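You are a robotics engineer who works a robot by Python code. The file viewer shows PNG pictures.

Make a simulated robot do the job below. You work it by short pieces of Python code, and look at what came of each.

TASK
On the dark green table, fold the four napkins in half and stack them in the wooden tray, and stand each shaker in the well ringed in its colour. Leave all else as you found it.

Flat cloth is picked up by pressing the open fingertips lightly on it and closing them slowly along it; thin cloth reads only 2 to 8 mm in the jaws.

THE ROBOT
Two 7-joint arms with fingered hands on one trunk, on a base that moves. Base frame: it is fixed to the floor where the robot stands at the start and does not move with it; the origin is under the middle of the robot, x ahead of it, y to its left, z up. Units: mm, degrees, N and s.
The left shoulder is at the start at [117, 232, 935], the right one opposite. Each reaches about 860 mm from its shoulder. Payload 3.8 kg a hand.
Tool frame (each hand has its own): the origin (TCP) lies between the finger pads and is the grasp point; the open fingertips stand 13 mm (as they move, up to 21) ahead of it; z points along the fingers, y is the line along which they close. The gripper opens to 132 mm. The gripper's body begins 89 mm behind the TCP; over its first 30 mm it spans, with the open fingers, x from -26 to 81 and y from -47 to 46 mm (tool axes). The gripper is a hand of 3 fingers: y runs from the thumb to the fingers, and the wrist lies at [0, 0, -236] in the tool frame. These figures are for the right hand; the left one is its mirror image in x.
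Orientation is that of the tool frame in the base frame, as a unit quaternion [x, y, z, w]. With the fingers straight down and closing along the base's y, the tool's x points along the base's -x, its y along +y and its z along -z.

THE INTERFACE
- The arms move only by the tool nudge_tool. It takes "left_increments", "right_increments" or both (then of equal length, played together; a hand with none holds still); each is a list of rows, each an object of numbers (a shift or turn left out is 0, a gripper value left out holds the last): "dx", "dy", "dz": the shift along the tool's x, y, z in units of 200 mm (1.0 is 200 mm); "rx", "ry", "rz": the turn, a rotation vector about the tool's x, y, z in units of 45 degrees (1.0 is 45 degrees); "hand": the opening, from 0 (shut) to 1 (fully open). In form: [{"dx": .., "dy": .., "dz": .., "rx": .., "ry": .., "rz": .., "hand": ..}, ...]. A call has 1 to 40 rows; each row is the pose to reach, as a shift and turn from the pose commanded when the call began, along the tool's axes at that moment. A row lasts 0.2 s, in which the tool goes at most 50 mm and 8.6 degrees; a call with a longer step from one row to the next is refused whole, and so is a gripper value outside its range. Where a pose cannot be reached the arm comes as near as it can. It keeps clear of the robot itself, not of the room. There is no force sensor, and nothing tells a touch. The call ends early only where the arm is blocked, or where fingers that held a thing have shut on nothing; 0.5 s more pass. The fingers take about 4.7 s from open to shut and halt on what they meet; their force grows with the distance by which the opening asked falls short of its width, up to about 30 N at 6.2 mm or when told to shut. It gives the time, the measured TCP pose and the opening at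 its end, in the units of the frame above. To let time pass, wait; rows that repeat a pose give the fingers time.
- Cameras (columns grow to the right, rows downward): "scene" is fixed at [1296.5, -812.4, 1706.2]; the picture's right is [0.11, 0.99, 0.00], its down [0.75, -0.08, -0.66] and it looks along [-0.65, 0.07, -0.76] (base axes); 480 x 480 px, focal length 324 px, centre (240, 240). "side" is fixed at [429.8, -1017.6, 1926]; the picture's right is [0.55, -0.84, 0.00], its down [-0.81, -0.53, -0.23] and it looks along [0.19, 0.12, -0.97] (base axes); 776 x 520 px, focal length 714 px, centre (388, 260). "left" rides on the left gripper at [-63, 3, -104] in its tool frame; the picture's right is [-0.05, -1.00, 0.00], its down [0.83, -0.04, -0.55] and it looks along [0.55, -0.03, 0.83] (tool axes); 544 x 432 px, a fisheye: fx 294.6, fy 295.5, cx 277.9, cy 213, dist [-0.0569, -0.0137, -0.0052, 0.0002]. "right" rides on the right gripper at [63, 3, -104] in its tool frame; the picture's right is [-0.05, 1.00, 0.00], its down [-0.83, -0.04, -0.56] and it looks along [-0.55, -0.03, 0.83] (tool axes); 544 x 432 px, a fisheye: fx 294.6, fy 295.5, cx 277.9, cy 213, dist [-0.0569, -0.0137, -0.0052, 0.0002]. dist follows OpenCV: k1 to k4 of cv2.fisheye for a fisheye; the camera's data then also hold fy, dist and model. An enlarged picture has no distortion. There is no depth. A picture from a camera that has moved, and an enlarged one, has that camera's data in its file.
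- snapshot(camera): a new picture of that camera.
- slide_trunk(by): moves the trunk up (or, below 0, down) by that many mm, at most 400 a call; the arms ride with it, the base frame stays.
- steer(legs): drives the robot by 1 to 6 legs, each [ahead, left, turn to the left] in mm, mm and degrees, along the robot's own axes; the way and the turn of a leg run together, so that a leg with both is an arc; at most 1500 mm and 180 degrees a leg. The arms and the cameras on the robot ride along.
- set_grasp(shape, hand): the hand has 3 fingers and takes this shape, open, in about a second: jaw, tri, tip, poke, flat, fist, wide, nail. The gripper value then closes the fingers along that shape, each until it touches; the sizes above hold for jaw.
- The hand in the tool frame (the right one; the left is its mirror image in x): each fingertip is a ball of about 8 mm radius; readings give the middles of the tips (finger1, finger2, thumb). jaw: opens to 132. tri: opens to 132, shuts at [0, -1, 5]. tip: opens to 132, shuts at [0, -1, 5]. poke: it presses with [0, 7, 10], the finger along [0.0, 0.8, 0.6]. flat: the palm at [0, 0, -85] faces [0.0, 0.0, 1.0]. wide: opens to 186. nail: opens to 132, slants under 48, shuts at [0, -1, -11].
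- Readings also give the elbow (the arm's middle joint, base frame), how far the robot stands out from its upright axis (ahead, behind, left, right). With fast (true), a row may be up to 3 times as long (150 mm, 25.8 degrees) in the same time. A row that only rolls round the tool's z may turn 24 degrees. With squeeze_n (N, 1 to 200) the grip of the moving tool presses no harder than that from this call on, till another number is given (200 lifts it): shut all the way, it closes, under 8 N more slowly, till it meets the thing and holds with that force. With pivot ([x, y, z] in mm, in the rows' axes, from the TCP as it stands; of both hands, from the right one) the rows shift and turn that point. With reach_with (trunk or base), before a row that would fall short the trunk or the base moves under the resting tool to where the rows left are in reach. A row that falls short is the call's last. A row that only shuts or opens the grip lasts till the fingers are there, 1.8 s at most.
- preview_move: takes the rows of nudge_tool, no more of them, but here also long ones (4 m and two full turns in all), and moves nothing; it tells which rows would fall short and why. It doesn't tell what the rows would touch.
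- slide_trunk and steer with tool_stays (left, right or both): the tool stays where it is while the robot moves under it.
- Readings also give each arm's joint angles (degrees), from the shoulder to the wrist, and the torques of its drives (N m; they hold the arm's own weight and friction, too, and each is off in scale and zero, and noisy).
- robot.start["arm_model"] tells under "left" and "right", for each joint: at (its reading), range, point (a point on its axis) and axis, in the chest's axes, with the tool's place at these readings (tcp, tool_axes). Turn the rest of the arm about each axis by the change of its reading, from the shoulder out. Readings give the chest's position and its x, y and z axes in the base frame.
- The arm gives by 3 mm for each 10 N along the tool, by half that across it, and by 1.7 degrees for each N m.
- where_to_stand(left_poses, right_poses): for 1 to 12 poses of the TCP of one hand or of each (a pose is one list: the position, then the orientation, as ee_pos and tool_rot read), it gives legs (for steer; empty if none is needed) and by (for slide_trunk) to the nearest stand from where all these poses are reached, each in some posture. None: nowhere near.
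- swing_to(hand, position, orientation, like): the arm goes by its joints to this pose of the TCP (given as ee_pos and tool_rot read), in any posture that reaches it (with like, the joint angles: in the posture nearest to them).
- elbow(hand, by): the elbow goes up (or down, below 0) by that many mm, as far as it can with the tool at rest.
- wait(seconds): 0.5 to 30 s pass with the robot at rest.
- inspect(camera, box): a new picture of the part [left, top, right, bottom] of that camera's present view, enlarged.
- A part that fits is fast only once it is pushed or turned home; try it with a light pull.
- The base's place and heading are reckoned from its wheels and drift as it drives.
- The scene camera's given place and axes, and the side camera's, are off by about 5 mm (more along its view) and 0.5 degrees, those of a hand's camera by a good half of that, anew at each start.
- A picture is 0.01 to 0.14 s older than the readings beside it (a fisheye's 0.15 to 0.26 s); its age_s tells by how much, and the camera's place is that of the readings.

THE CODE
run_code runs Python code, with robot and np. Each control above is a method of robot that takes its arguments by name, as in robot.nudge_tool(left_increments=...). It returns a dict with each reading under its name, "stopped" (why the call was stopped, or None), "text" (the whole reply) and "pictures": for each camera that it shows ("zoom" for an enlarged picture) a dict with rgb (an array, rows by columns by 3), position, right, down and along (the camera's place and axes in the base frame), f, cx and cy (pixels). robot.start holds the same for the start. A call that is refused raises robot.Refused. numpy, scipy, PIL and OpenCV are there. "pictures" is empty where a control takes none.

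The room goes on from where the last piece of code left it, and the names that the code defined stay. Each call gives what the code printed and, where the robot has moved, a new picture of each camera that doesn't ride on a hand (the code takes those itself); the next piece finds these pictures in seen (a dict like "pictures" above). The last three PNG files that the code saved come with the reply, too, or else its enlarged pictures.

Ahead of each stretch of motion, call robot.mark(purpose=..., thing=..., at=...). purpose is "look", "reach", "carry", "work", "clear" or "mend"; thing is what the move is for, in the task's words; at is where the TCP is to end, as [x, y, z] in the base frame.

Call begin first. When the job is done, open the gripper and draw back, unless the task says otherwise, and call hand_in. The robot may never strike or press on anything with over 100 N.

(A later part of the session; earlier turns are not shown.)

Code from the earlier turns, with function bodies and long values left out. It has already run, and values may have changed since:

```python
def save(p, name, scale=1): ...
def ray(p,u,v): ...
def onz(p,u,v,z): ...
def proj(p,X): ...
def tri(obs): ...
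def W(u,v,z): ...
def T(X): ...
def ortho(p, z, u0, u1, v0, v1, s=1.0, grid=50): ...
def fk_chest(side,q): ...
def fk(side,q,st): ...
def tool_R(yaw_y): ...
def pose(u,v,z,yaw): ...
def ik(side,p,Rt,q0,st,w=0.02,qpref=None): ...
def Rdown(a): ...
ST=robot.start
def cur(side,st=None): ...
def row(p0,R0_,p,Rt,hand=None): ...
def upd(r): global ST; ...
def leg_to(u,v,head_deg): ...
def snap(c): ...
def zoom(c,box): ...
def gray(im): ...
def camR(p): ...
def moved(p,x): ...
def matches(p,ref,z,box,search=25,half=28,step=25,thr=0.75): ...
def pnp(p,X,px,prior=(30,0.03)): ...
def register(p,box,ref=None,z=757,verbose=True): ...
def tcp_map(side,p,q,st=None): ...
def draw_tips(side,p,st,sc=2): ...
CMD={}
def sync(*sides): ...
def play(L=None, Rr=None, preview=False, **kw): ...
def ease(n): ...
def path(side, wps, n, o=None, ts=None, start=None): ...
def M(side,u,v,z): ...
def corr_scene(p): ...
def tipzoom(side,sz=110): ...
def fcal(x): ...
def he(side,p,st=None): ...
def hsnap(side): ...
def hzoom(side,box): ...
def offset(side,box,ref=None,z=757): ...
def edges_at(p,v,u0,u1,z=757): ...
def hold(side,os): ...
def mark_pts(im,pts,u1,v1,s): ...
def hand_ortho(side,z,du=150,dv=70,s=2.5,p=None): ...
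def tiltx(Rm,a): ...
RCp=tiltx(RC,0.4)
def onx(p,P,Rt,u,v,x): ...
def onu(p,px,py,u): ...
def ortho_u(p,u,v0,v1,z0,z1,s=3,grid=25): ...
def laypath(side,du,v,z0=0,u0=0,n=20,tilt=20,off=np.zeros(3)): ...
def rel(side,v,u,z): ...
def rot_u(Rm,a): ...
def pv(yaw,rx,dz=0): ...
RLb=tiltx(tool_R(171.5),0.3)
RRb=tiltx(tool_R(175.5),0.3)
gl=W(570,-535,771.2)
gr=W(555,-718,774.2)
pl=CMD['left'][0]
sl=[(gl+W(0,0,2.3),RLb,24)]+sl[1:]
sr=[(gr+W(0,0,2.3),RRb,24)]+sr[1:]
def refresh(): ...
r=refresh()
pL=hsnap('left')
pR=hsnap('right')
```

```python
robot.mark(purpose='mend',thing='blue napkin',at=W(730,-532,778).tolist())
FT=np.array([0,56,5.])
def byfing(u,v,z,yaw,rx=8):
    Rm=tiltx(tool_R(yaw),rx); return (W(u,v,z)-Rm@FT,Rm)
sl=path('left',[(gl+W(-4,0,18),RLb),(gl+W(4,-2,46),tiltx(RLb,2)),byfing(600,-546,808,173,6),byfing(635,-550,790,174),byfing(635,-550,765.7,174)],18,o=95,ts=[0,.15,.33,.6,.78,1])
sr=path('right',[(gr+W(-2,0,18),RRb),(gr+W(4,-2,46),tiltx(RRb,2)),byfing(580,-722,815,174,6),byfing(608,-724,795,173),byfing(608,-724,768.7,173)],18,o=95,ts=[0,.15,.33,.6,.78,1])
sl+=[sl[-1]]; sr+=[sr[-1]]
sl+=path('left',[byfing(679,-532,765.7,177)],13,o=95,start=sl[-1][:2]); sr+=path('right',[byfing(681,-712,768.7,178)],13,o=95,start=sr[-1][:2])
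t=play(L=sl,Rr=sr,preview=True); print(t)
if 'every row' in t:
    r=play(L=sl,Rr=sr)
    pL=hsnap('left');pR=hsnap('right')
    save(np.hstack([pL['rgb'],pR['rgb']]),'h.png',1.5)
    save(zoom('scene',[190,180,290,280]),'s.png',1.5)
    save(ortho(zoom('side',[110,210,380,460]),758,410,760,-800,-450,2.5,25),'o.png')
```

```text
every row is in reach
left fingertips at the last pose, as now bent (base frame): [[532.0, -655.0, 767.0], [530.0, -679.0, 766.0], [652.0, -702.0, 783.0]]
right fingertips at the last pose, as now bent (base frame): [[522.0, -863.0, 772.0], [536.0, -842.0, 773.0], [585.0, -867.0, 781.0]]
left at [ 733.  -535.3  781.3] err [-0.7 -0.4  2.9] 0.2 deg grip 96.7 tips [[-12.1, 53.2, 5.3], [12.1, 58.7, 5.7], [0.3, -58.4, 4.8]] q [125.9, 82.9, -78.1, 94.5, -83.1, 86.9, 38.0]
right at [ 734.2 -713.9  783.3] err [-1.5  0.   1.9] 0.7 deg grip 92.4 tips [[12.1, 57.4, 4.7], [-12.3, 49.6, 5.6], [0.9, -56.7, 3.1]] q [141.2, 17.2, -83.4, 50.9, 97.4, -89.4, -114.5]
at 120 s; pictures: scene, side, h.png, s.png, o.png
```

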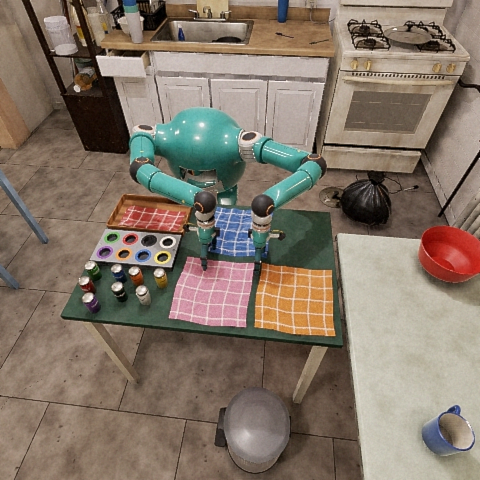

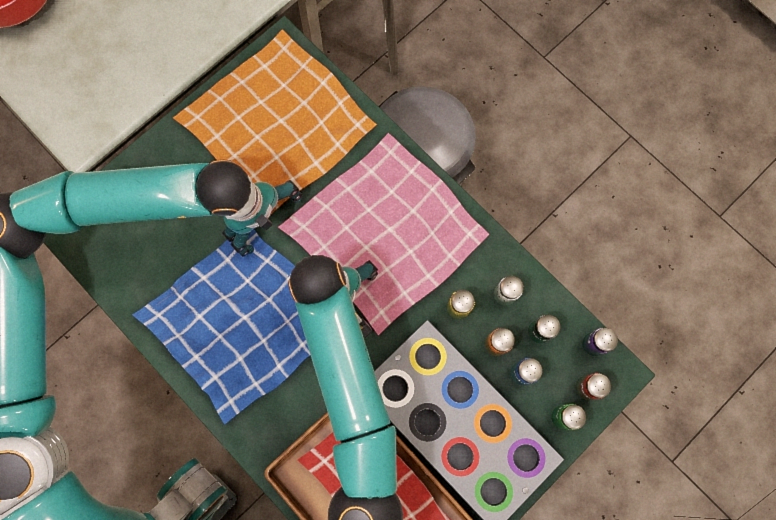

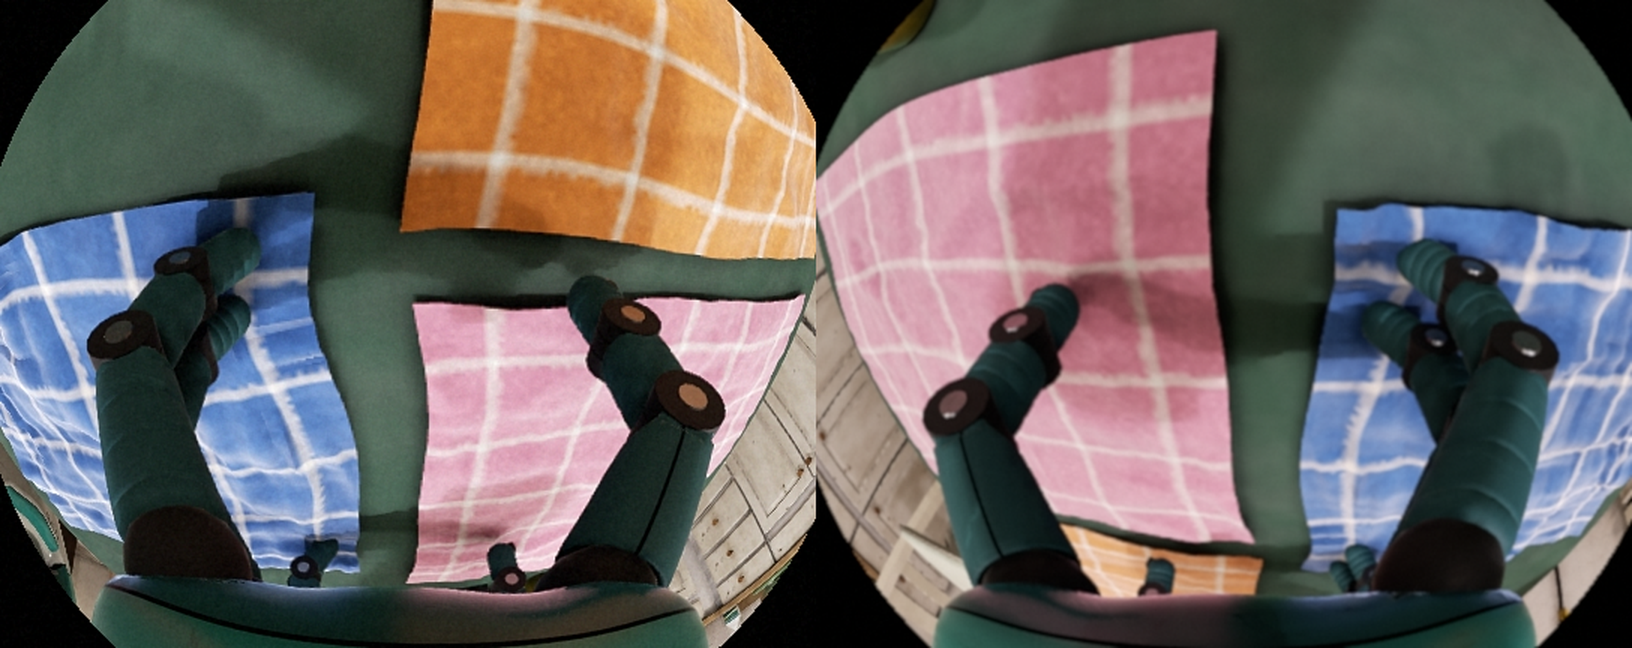

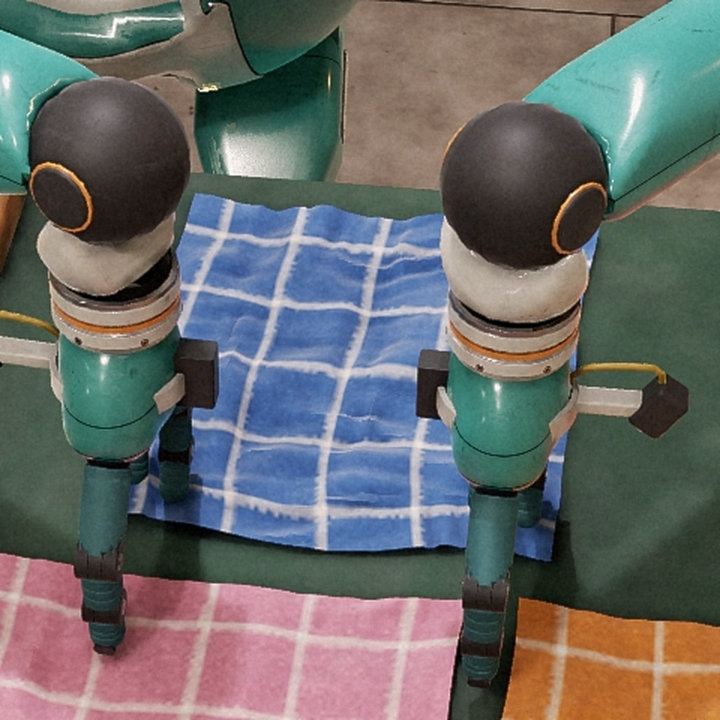

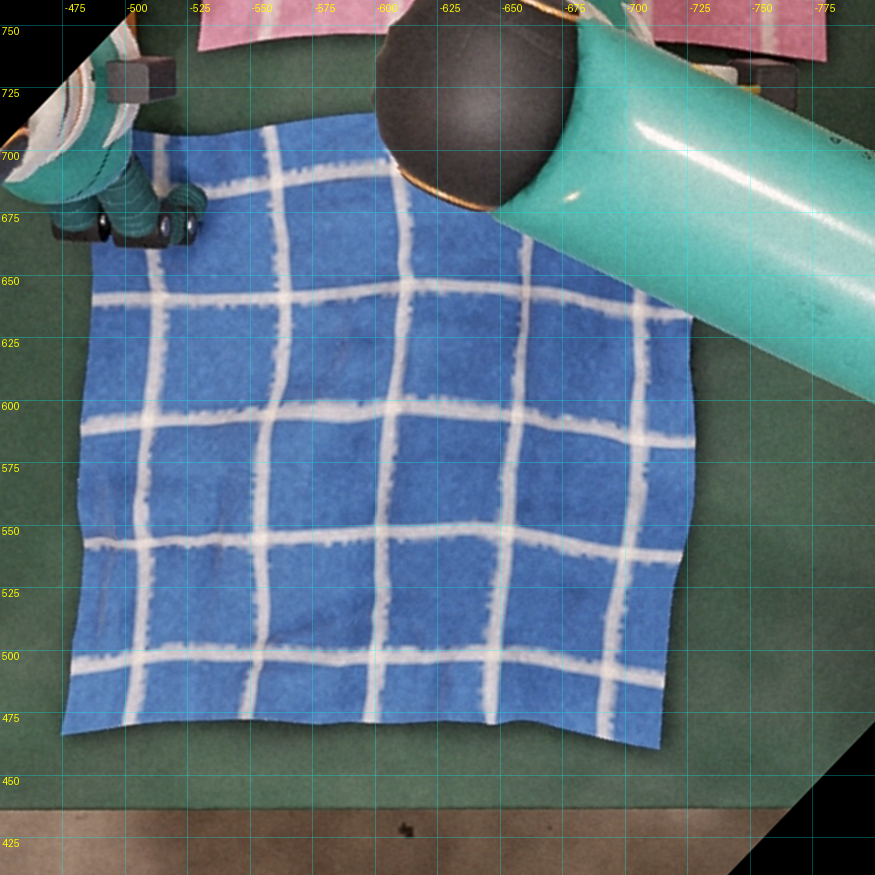

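```python
robot.mark(purpose='reach',thing='blue napkin',at=W(582,-522,772).tolist())
RB=tiltx(tool_R(178),0.2)
pl,Rl_=CMD['left'];pr,Rr_=CMD['right']
sl=path('left',[(pl+W(-6,0,18),Rl_),(W(620,-526,800),tiltx(RB,1.5)),(W(582.5,-523,789),RB)],12,o=100,ts=[0,.2,.72,1])
sr=path('right',[(pr+W(-6,0,18),Rr_),(W(620,-713,802),tiltx(RB,1.5)),(W(584,-713,792),RB)],12,o=100,ts=[0,.2,.72,1])
r=play(L=sl,Rr=sr)
def both_ortho(zl=760.5,zr=763,name='o.png',dv=70):
    global pL,pR
    pL=hsnap('left');pR=hsnap('right')
    save(np.hstack([hand_ortho('left',zl,dv=dv,p=pL),hand_ortho('right',zr,dv=dv,p=pR)]),name,1.3)
both_ortho()
```

```text
left at [ 582.7 -522.9  789.2] err [0.2 0.1 0.2] 0.2 deg grip 98.3 tips [[-11.6, 57.3, 4.6], [11.5, 57.8, 5.3], [-0.2, -59.7, 5.0]] q [125.4, 101.0, -74.5, 121.9, -73.2, 91.9, 48.7]
right at [ 583.9 -712.1  791.5] err [-0.1  0.9 -0.5] 0.3 deg grip 100.6 tips [[12.5, 57.9, 5.8], [-12.2, 57.8, 5.1], [-0.7, -59.2, 3.9]] q [142.2, 25.6, -78.7, 84.9, 104.8, -91.0, -88.0]
at 123 s; pictures: scene, side, o.png
```

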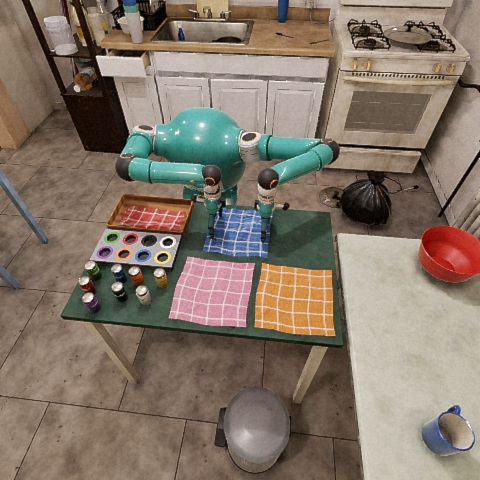

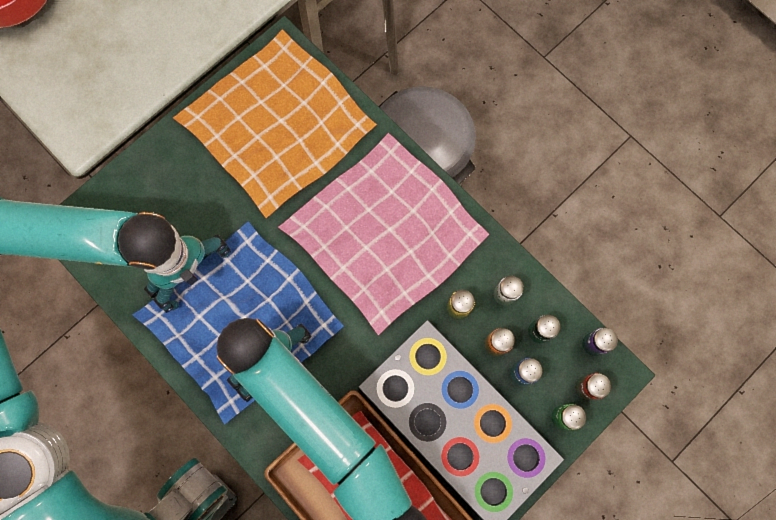

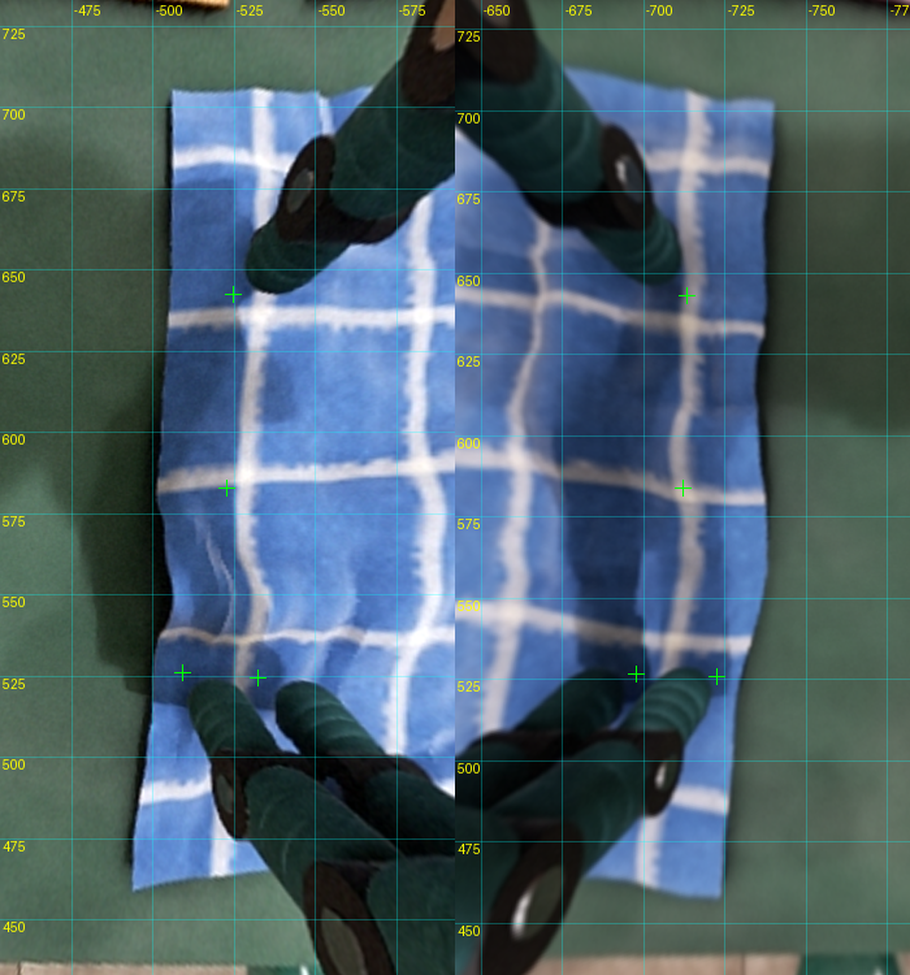

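```python
robot.mark(purpose='work',thing='blue napkin',at=W(581.5,-526,771).tolist())
gl=W(581.5,-526,770.7); gr=W(580.5,-709,773.7)
L=path('left',[(gl,RB)],4,o=100)+[(gl,RB,100),(gl,RB,55)]; Rr=path('right',[(gr,RB)],4,o=100)+[(gr,RB,100),(gr,RB,55)]
r=play(L=L,Rr=Rr)
both_ortho()
save(np.hstack([pL['rgb'],pR['rgb']]),'h.png',1.5)
save(zoom('scene',[190,180,290,280]),'s.png',1.5)
```

```text
left at [ 580.5 -525.9  774.1] err [-1.   0.1  3.4] 0.5 deg grip 55.8 tips [[-11.5, 38.7, 6.1], [12.2, 35.3, 4.9], [0.0, -35.6, 4.4]] q [123.5, 100.4, -75.1, 122.7, -74.5, 90.2, 49.5]
right at [ 580.1 -708.5  775.2] err [-0.4  0.5  1.5] 0.4 deg grip 16.4 tips [[12.1, 12.0, 2.7], [-12.6, 9.0, 3.7], [0.1, -14.7, 2.2]] q [140.8, 24.7, -79.4, 85.7, 103.3, -89.7, -87.0]
at 126 s; pictures: scene, side, o.png, h.png, s.png
```

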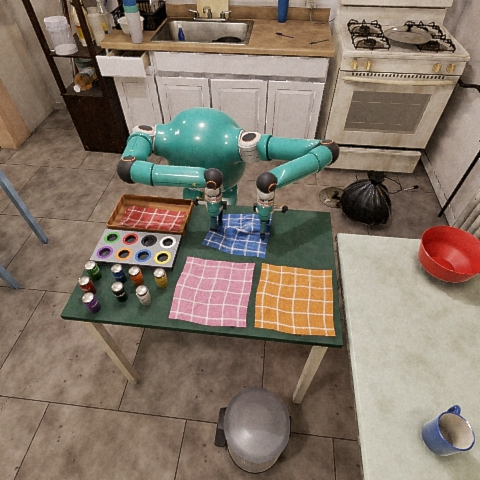

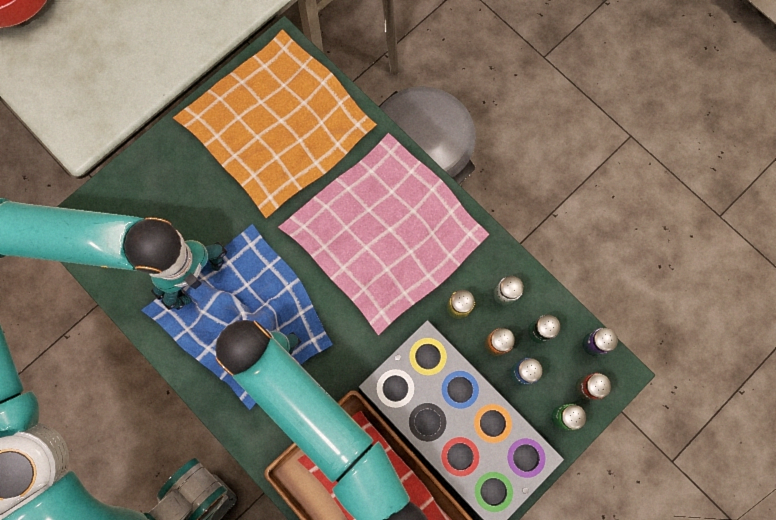

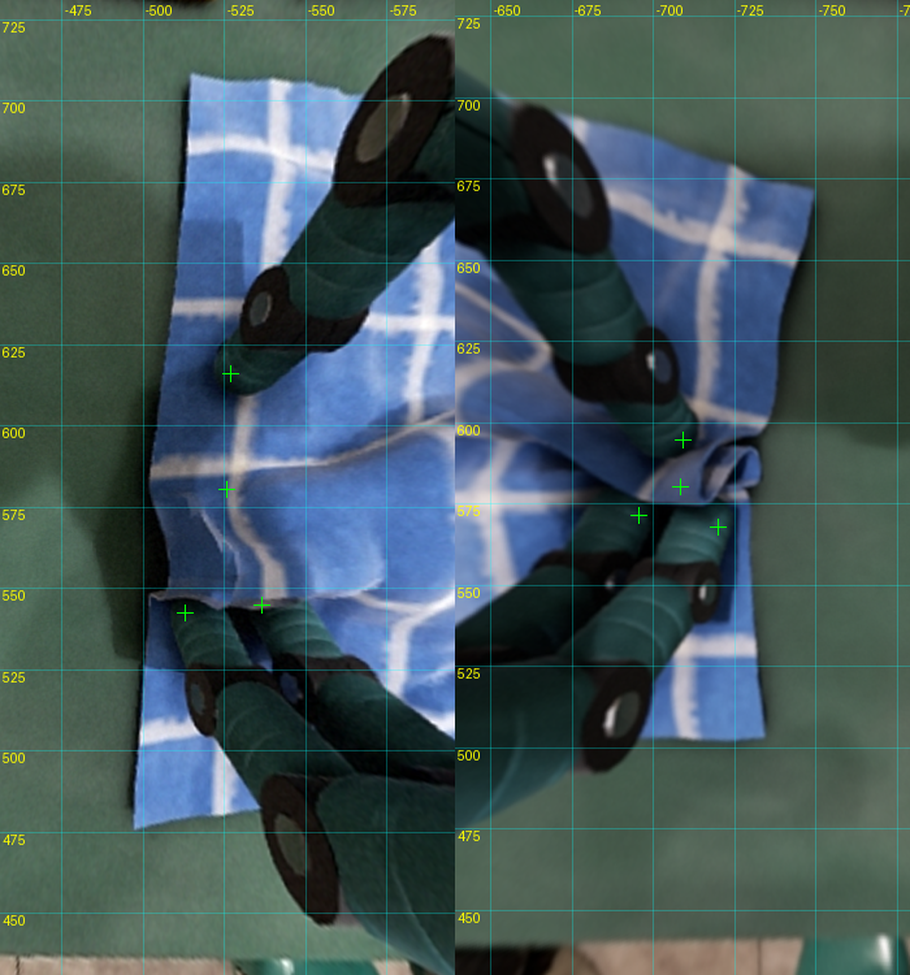

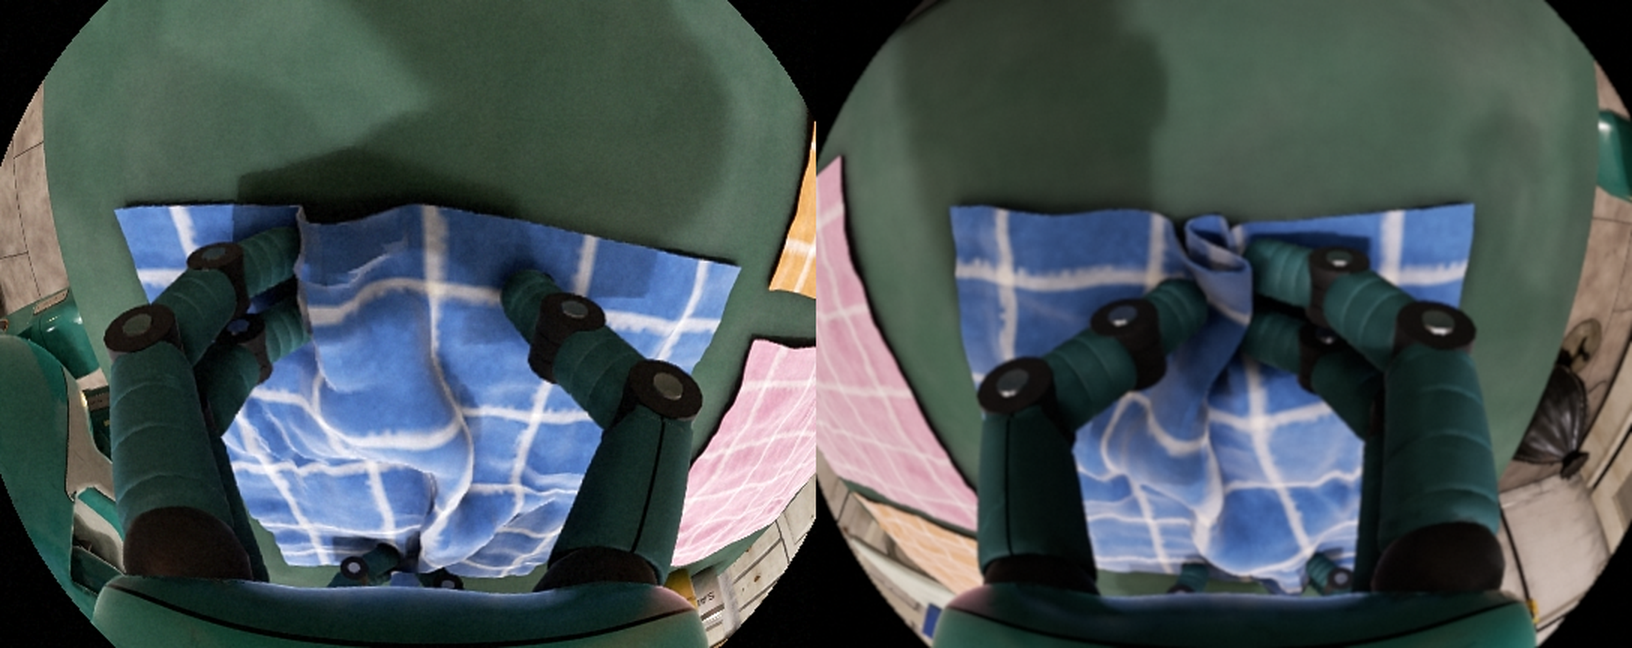

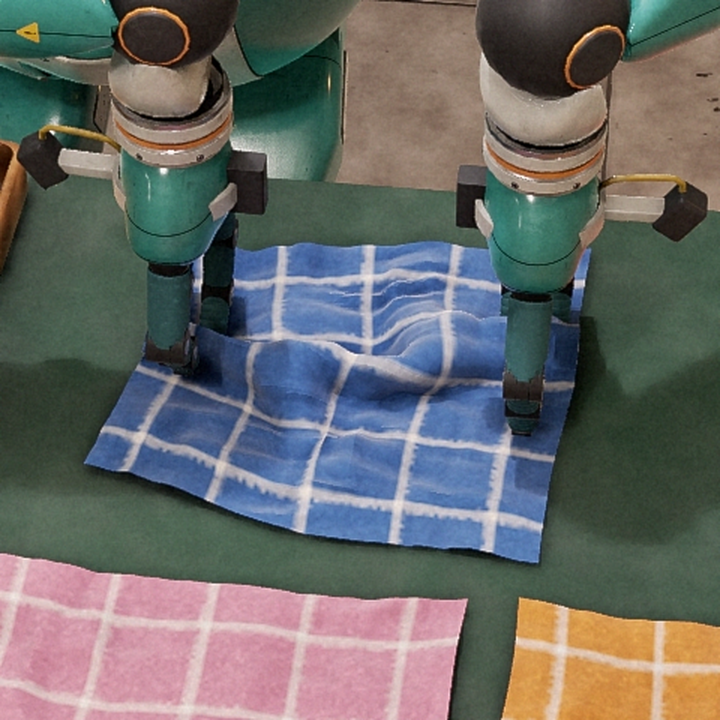

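```python
RB2=tiltx(tool_R(177),-1.6)
g2=W(593.5,-528,770.9)
L=[(gl+W(1,0,5),RB,55),(gl+W(3,0,8),RB2,82),(gl+W(7,-1,8),RB2,82),(gl+W(10,-1.5,8),RB2,82),(g2+W(0,0,8),RB2,82),(g2+W(0,0,5),RB2,82),(g2+W(0,0,2),RB2,82),(g2,RB2,82),(g2,RB2,82),(g2,RB2,0),(g2,RB2,0)]
gr2=gr+W(0,0,2.5)
Rr=[(gr2,RB,0)]*len(L)
r=play(L=L,Rr=Rr)
both_ortho()
save(np.hstack([pL['rgb'],pR['rgb']]),'h.png',1.5)
save(zoom('scene',[190,180,290,280]),'s.png',1.5)
```

```text
left at [ 593.1 -527.8  772. ] err [-0.4  0.2  1.1] 0.1 deg grip 15.6 tips [[-12.3, -0.2, 1.5], [11.8, 0.3, 0.0], [0.2, -14.3, -1.7]] q [122.9, 97.7, -74.8, 119.1, -74.3, 91.3, 47.5]
right at [ 580.6 -708.5  776.3] err [0.1 0.5 0.1] 0.3 deg grip 7.4 tips [[12.3, 5.1, 2.1], [-11.6, 2.7, 2.9], [-0.3, -6.0, 0.2]] q [140.8, 24.7, -79.3, 85.5, 103.4, -89.9, -87.1]
at 133 s; pictures: scene, side, o.png, h.png, s.png
```

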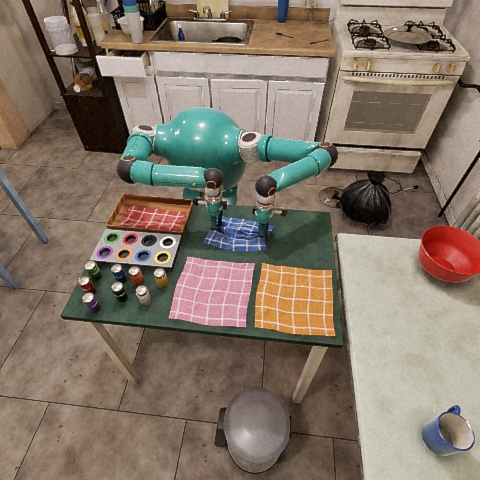

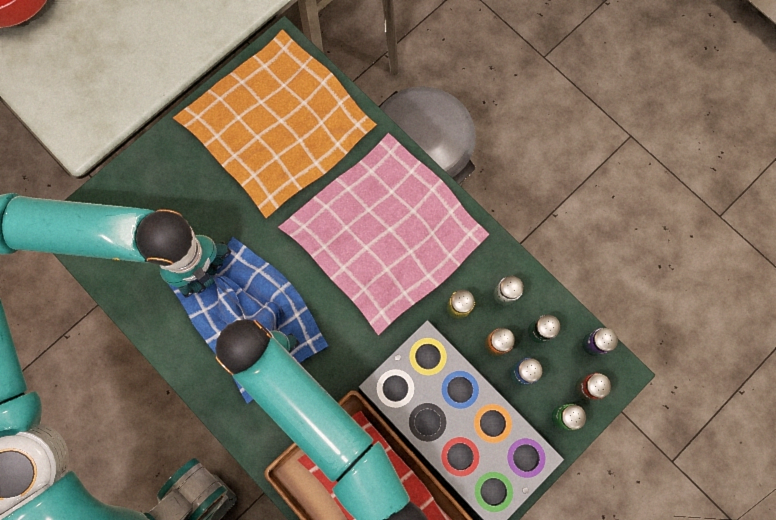

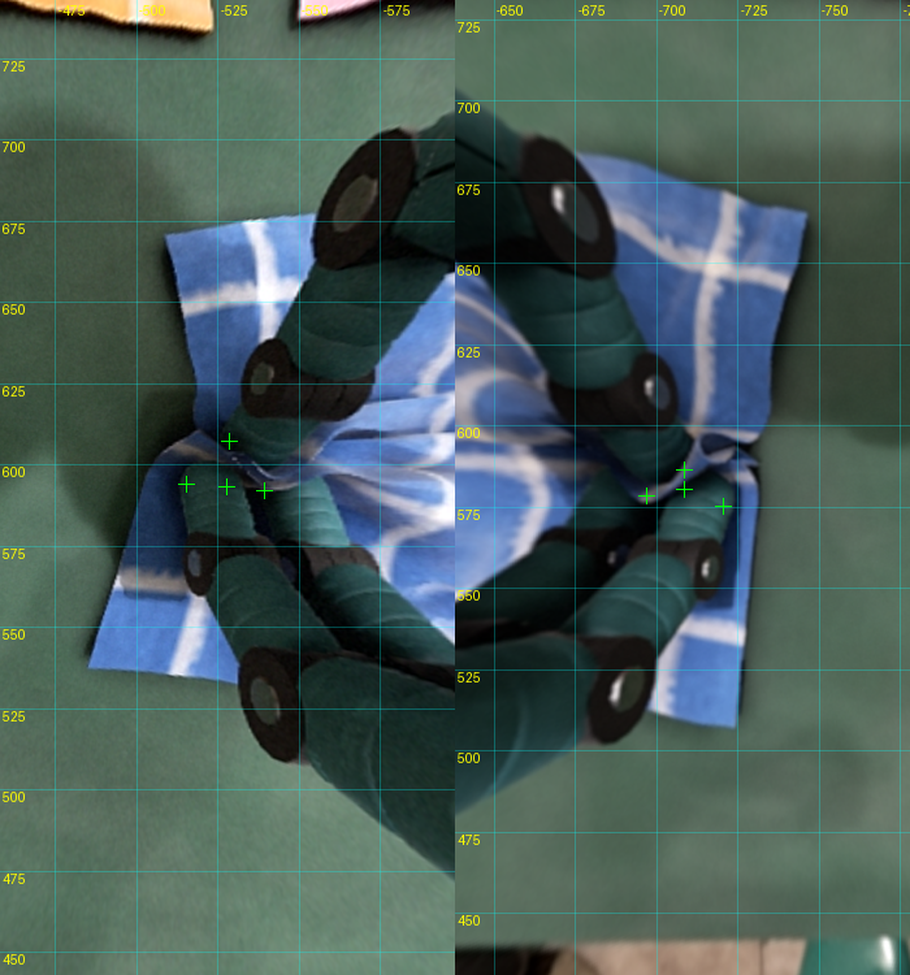

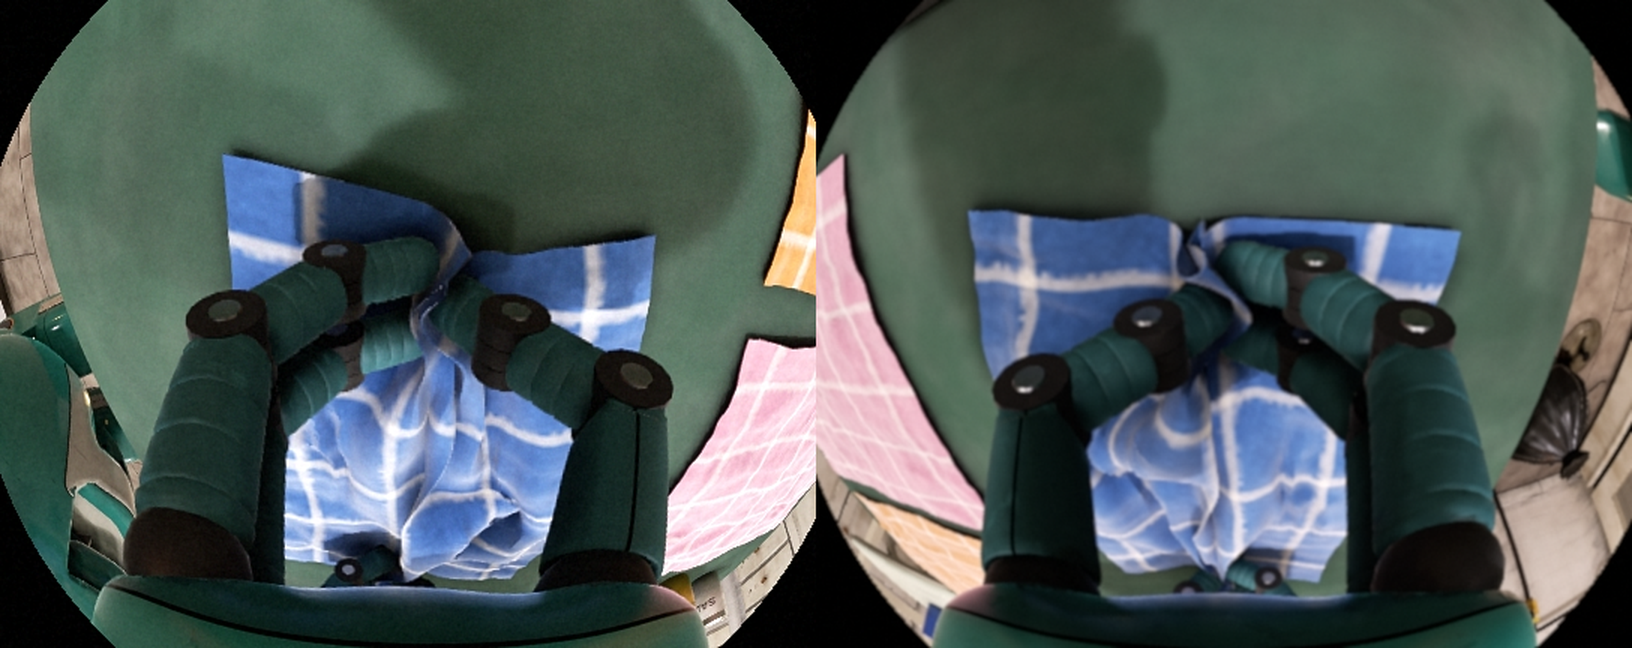

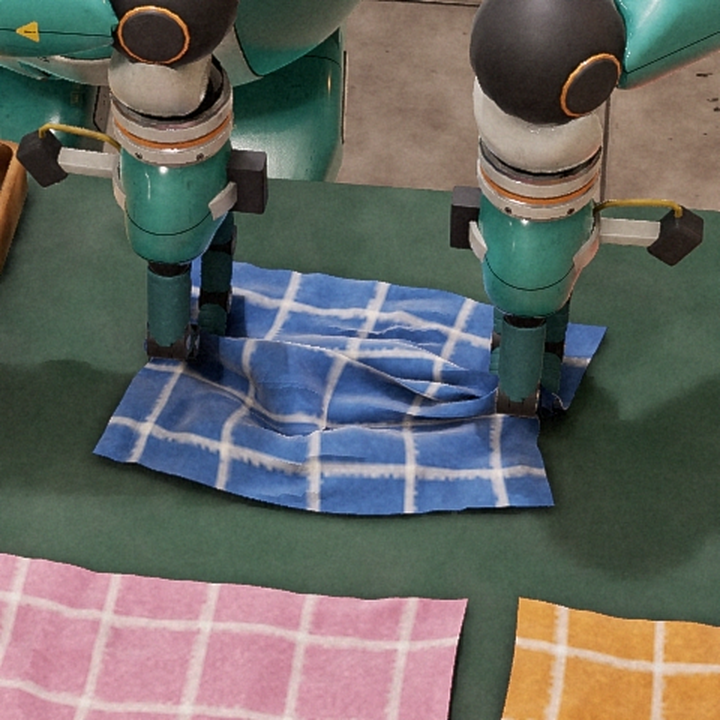

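```python
robot.mark(purpose='mend',thing='blue napkin',at=W(540,-518,780).tolist())
FT=np.array([0,48.5,5.])
pl,Rl_=CMD['left'];pr,Rr_=CMD['right']
sl=[(pl+W(0,0,3),Rl_,None),(pl+W(0,0,7),Rl_,None),(pl+W(0,0,7),Rl_,80),(pl+W(0,0,7),Rl_,80)]
sr=[(pr+W(0,0,2),Rr_,None),(pr+W(0,0,5),Rr_,None),(pr+W(0,0,5),Rr_,80),(pr+W(0,0,5),Rr_,80)]
sl+=path('left',[byfing(554,-523,779,178,6),byfing(558,-521,776,178,12)],5,o=80,start=sl[-1][:2])
sr+=path('right',[byfing(538,-706,781,178,6),byfing(540,-703,779,178,12)],5,o=80,start=sr[-1][:2])
r=play(L=sl,Rr=sr)
both_ortho()
save(zoom('scene',[190,180,290,280]),'s.png',1.5)
```

```text
left at [ 604.4 -521.7  791. ] err [0.  0.9 0. ] 0.3 deg grip 78.8 tips [[-11.7, 47.6, 4.9], [12.1, 47.7, 4.7], [0.1, -48.8, 3.8]] q [122.6, 104.8, -71.9, 127.1, -81.4, 83.3, 50.3]
right at [ 586.7 -703.9  794.3] err [0.3 0.7 0.3] 0.2 deg grip 79.2 tips [[12.4, 47.5, 5.6], [-11.9, 47.9, 6.4], [0.0, -48.7, 3.6]] q [145.4, 24.7, -81.3, 91.6, 96.5, -88.4, -80.3]
at 136 s; pictures: scene, side, o.png, s.png
```

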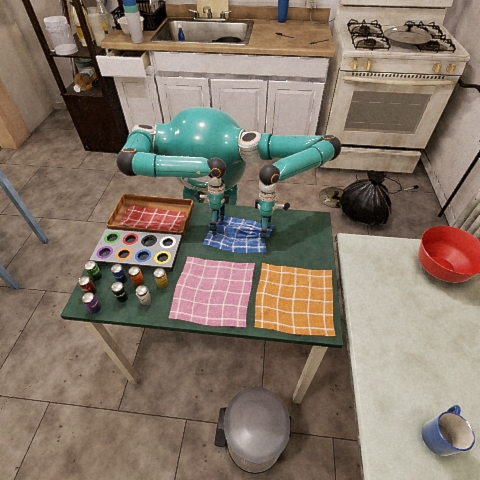

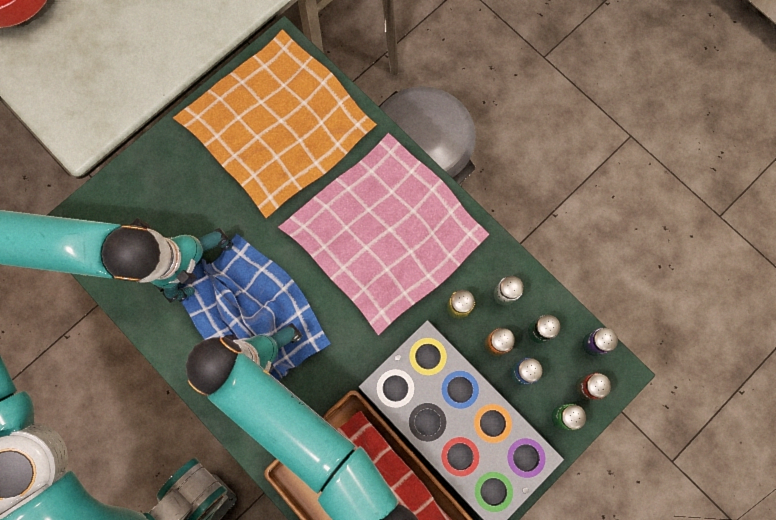

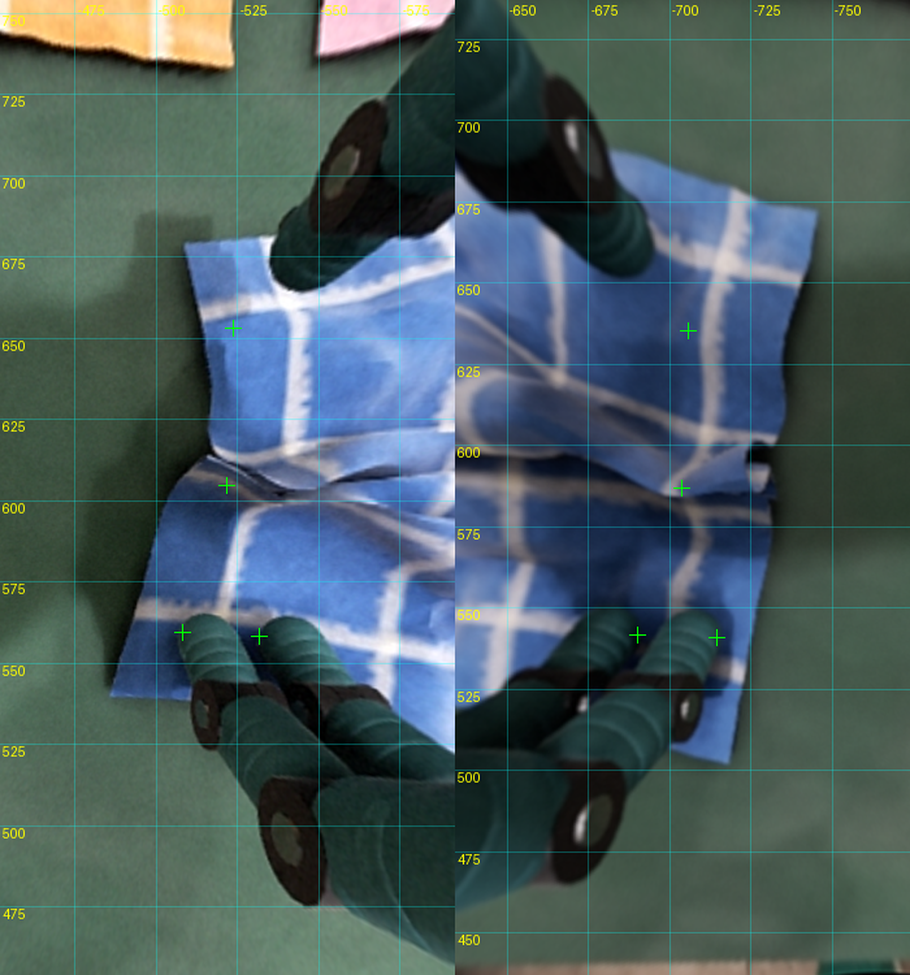

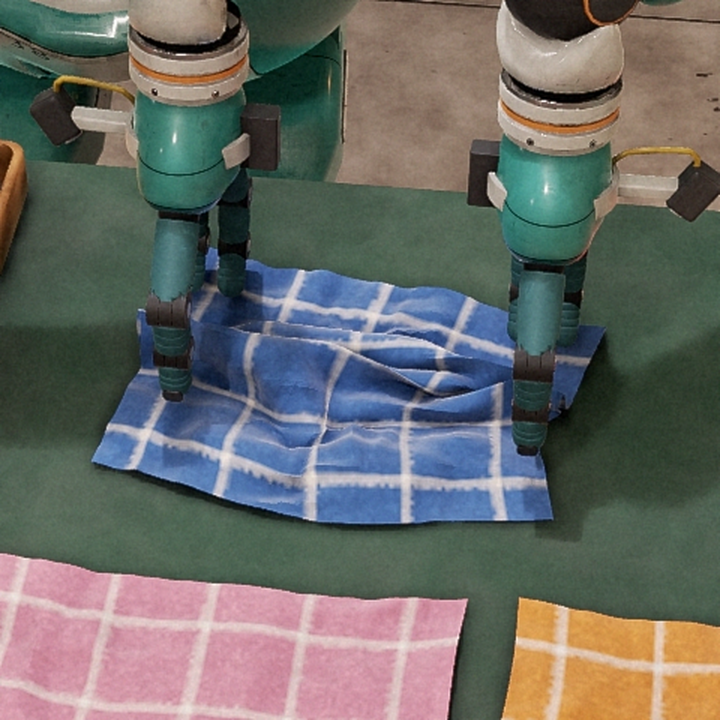

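```python
print(T(CMD['left'][0]), T(CMD['right'][0]), ST['time'])
robot.mark(purpose='mend',thing='blue napkin',at=W(528,-526,781).tolist())
sl=path('left',[byfing(558,-521,765.9,178,12)],3,o=80); sr=path('right',[byfing(540,-703,768.9,178,12)],3,o=80)
sl+=[sl[-1]]; sr+=[sr[-1]]
sl+=path('left',[byfing(478,-524,765.9,179,12)],13,o=80,start=sl[-1][:2]); sr+=path('right',[byfing(490,-706,768.9,180,12)],13,o=80,start=sr[-1][:2])
t=play(L=sl,Rr=sr,preview=True); print(t)
if 'every row' in t:
    r=play(L=sl,Rr=sr)
    pL=hsnap('left');pR=hsnap('right')
    save(np.hstack([pL['rgb'],pR['rgb']]),'h.png',1.5)
    save(zoom('scene',[190,180,290,280]),'s.png',1.5)
    save(np.hstack([ortho(pL,760.5,420,730,-640,-470,2.5,25),ortho(pR,763,420,730,-770,-600,2.5,25)]),'o.png',1.2)
```

```text
[ 604.4 -522.6  791. ] [ 586.4 -704.6  794. ] 135.9
every row is in reach
left fingertips at the last pose, as now bent (base frame): [[352.0, -606.0, 766.0], [347.0, -629.0, 766.0], [441.0, -641.0, 788.0]]
right fingertips at the last pose, as now bent (base frame): [[318.0, -809.0, 769.0], [323.0, -786.0, 768.0], [413.0, -819.0, 790.0]]
left at [ 526.3 -524.6  783.4] err [1.9 0.2 2.5] 0.4 deg grip 80.3 tips [[-12.3, 47.3, 5.7], [11.9, 48.8, 4.8], [0.1, -48.8, 3.8]] q [121.8, 115.8, -69.6, 142.6, -78.4, 81.3, 56.1]
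right at [ 538.4 -705.8  786.3] err [2.  0.2 2.4] 0.4 deg grip 81.1 tips [[12.4, 47.5, 5.6], [-11.5, 50.0, 4.7], [0.0, -48.7, 3.6]] q [146.3, 24.6, -80.7, 100.6, 96.9, -87.4, -72.7]
at 140 s; pictures: scene, side, h.png, s.png, o.png
```

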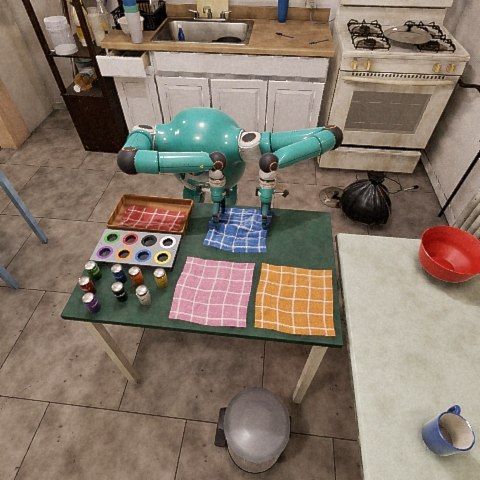

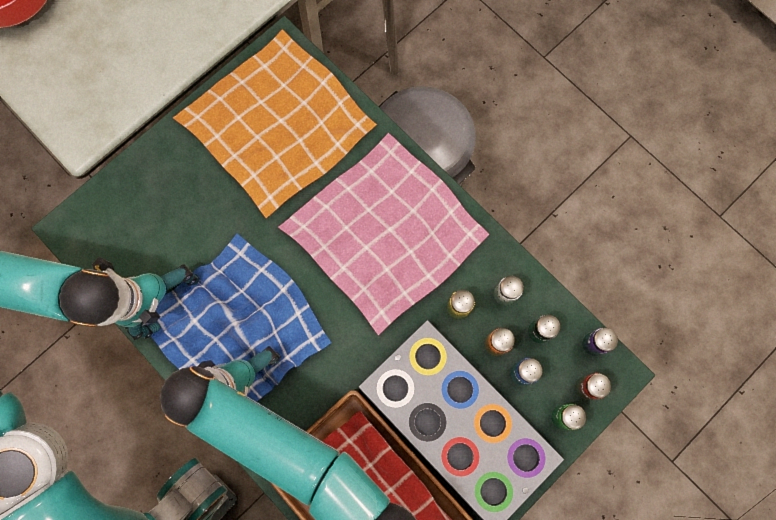

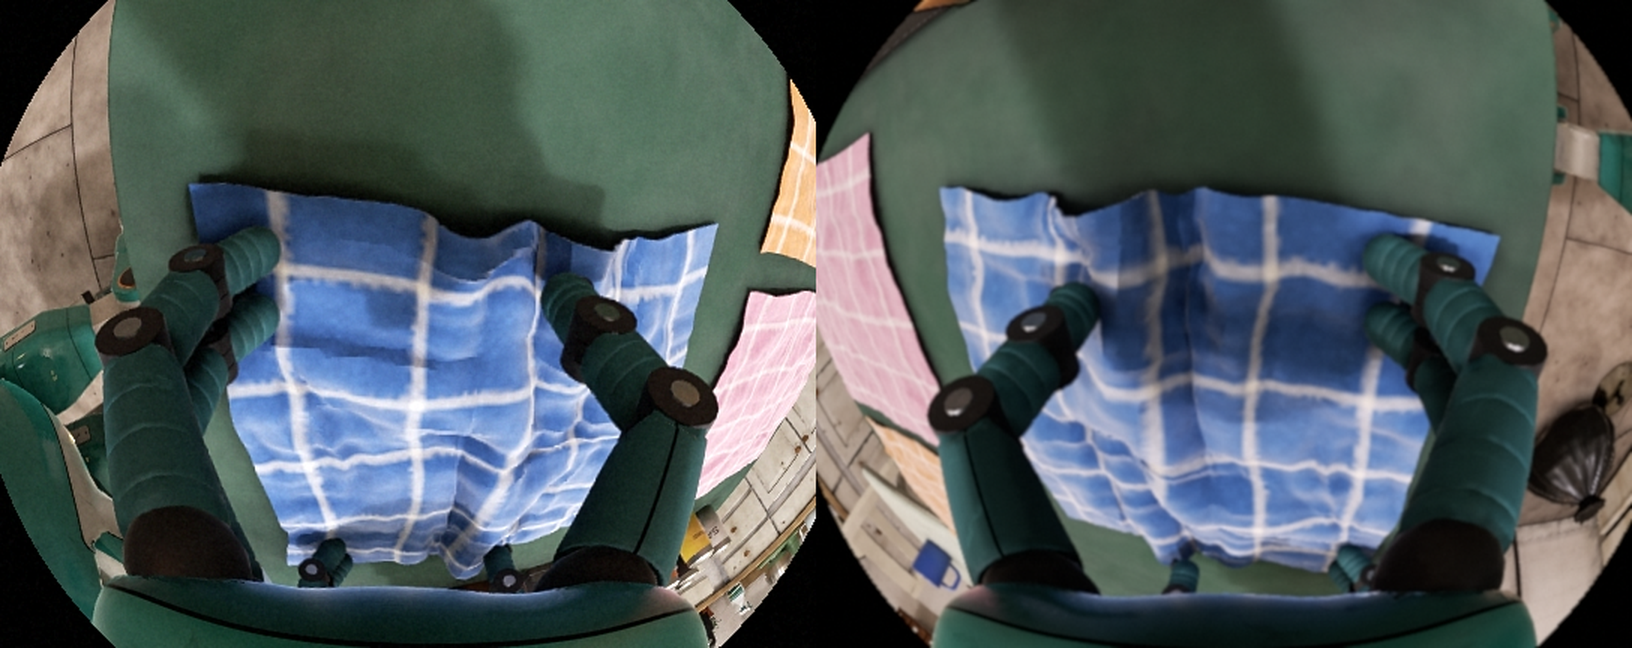

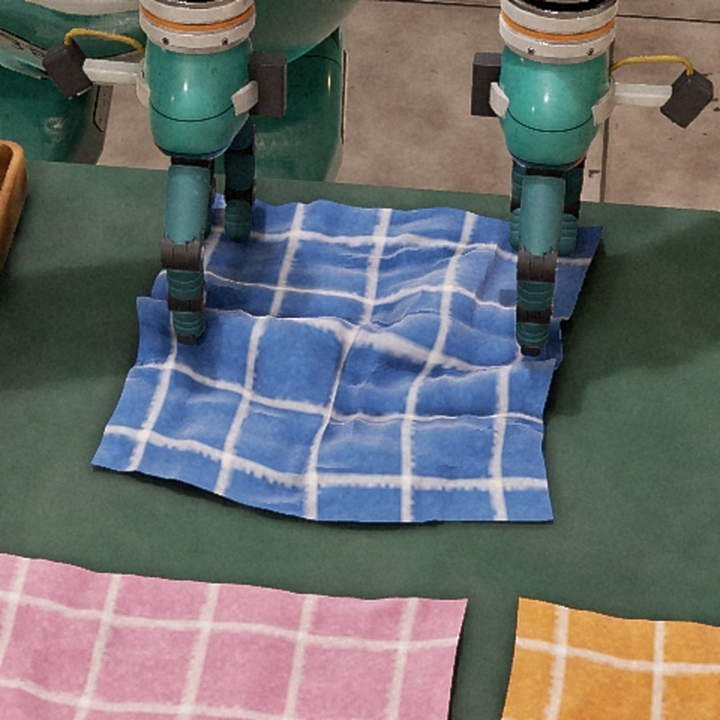

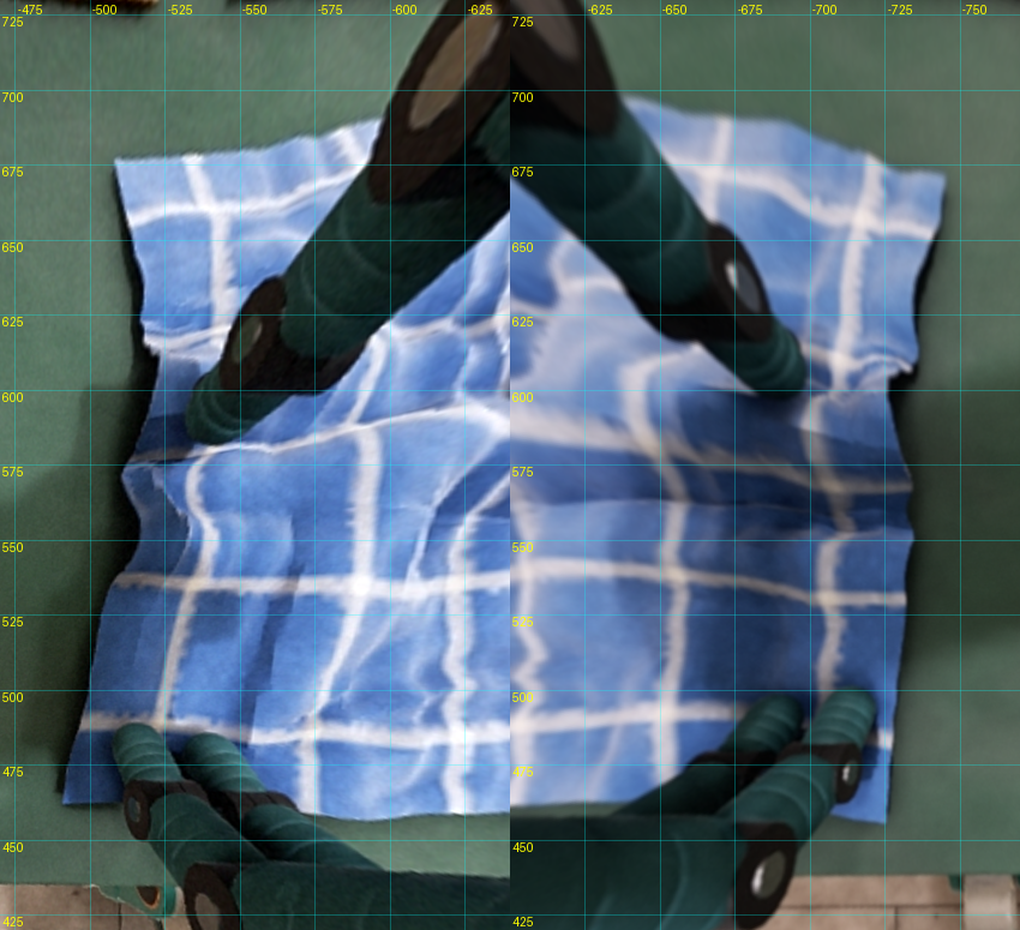

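```python
robot.mark(purpose='mend',thing='blue napkin',at=W(728,-536,780).tolist())
sl=path('left',[byfing(482,-524,786,179,12),byfing(560,-530,800,179,10),byfing(645,-540,788,180,9),byfing(652,-540,765.9,180,9)],15,o=80,ts=[0,.15,.5,.82,1])
sr=path('right',[byfing(494,-706,789,180,12),byfing(560,-708,803,180,10),byfing(640,-712,791,179,9),byfing(646,-712,768.9,179,9)],15,o=80,ts=[0,.15,.5,.82,1])
sl+=[sl[-1]]; sr+=[sr[-1]]
sl+=path('left',[byfing(684,-537,765.9,180,9)],7,o=80,start=sl[-1][:2]); sr+=path('right',[byfing(679,-712,768.9,179,9)],7,o=80,start=sr[-1][:2])
RBL=tiltx(tool_R(178),-0.9); RBR=tiltx(tool_R(178),0.0)
sl+=path('left',[byfing(680,-537,786,180,8),(W(620,-533,802),tiltx(RBL,2)),(W(578,-530,792),RBL)],11,o=76,ts=[0,.2,.7,1],start=sl[-1][:2])
sr+=path('right',[byfing(675,-712,789,179,8),(W(618,-710,805),tiltx(RBR,2)),(W(575,-707,795),RBR)],11,o=76,ts=[0,.2,.7,1],start=sr[-1][:2])
t=play(L=sl,Rr=sr,preview=True); print(t)
if 'every row' in t:
    r=play(L=sl,Rr=sr)
    both_ortho()
    save(np.hstack([pL['rgb'],pR['rgb']]),'h.png',1.5)
    save(zoom('scene',[190,180,290,280]),'s.png',1.5)
```

```text
every row is in reach
left fingertips at the last pose, as now bent (base frame): [[402.0, -622.0, 788.0], [395.0, -645.0, 788.0], [492.0, -659.0, 788.0]]
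right fingertips at the last pose, as now bent (base frame): [[353.0, -817.0, 790.0], [357.0, -793.0, 790.0], [450.0, -830.0, 791.0]]
left at [ 578.6 -529.6  792.3] err [0.6 0.4 0.3] 0.3 deg grip 76.0 tips [[-12.2, 46.4, 4.6], [12.4, 45.9, 6.0], [0.2, -46.6, 5.1]] q [124.8, 99.9, -72.9, 121.9, -72.1, 93.2, 50.3]
right at [ 575.  -706.4  794.6] err [-0.   0.6 -0.4] 0.2 deg grip 76.0 tips [[11.8, 45.1, 5.6], [-12.1, 45.9, 5.4], [0.6, -46.5, 4.3]] q [142.2, 24.8, -77.8, 85.4, 104.9, -91.3, -86.7]
at 147 s; pictures: scene, side, o.png, h.png, s.png
```

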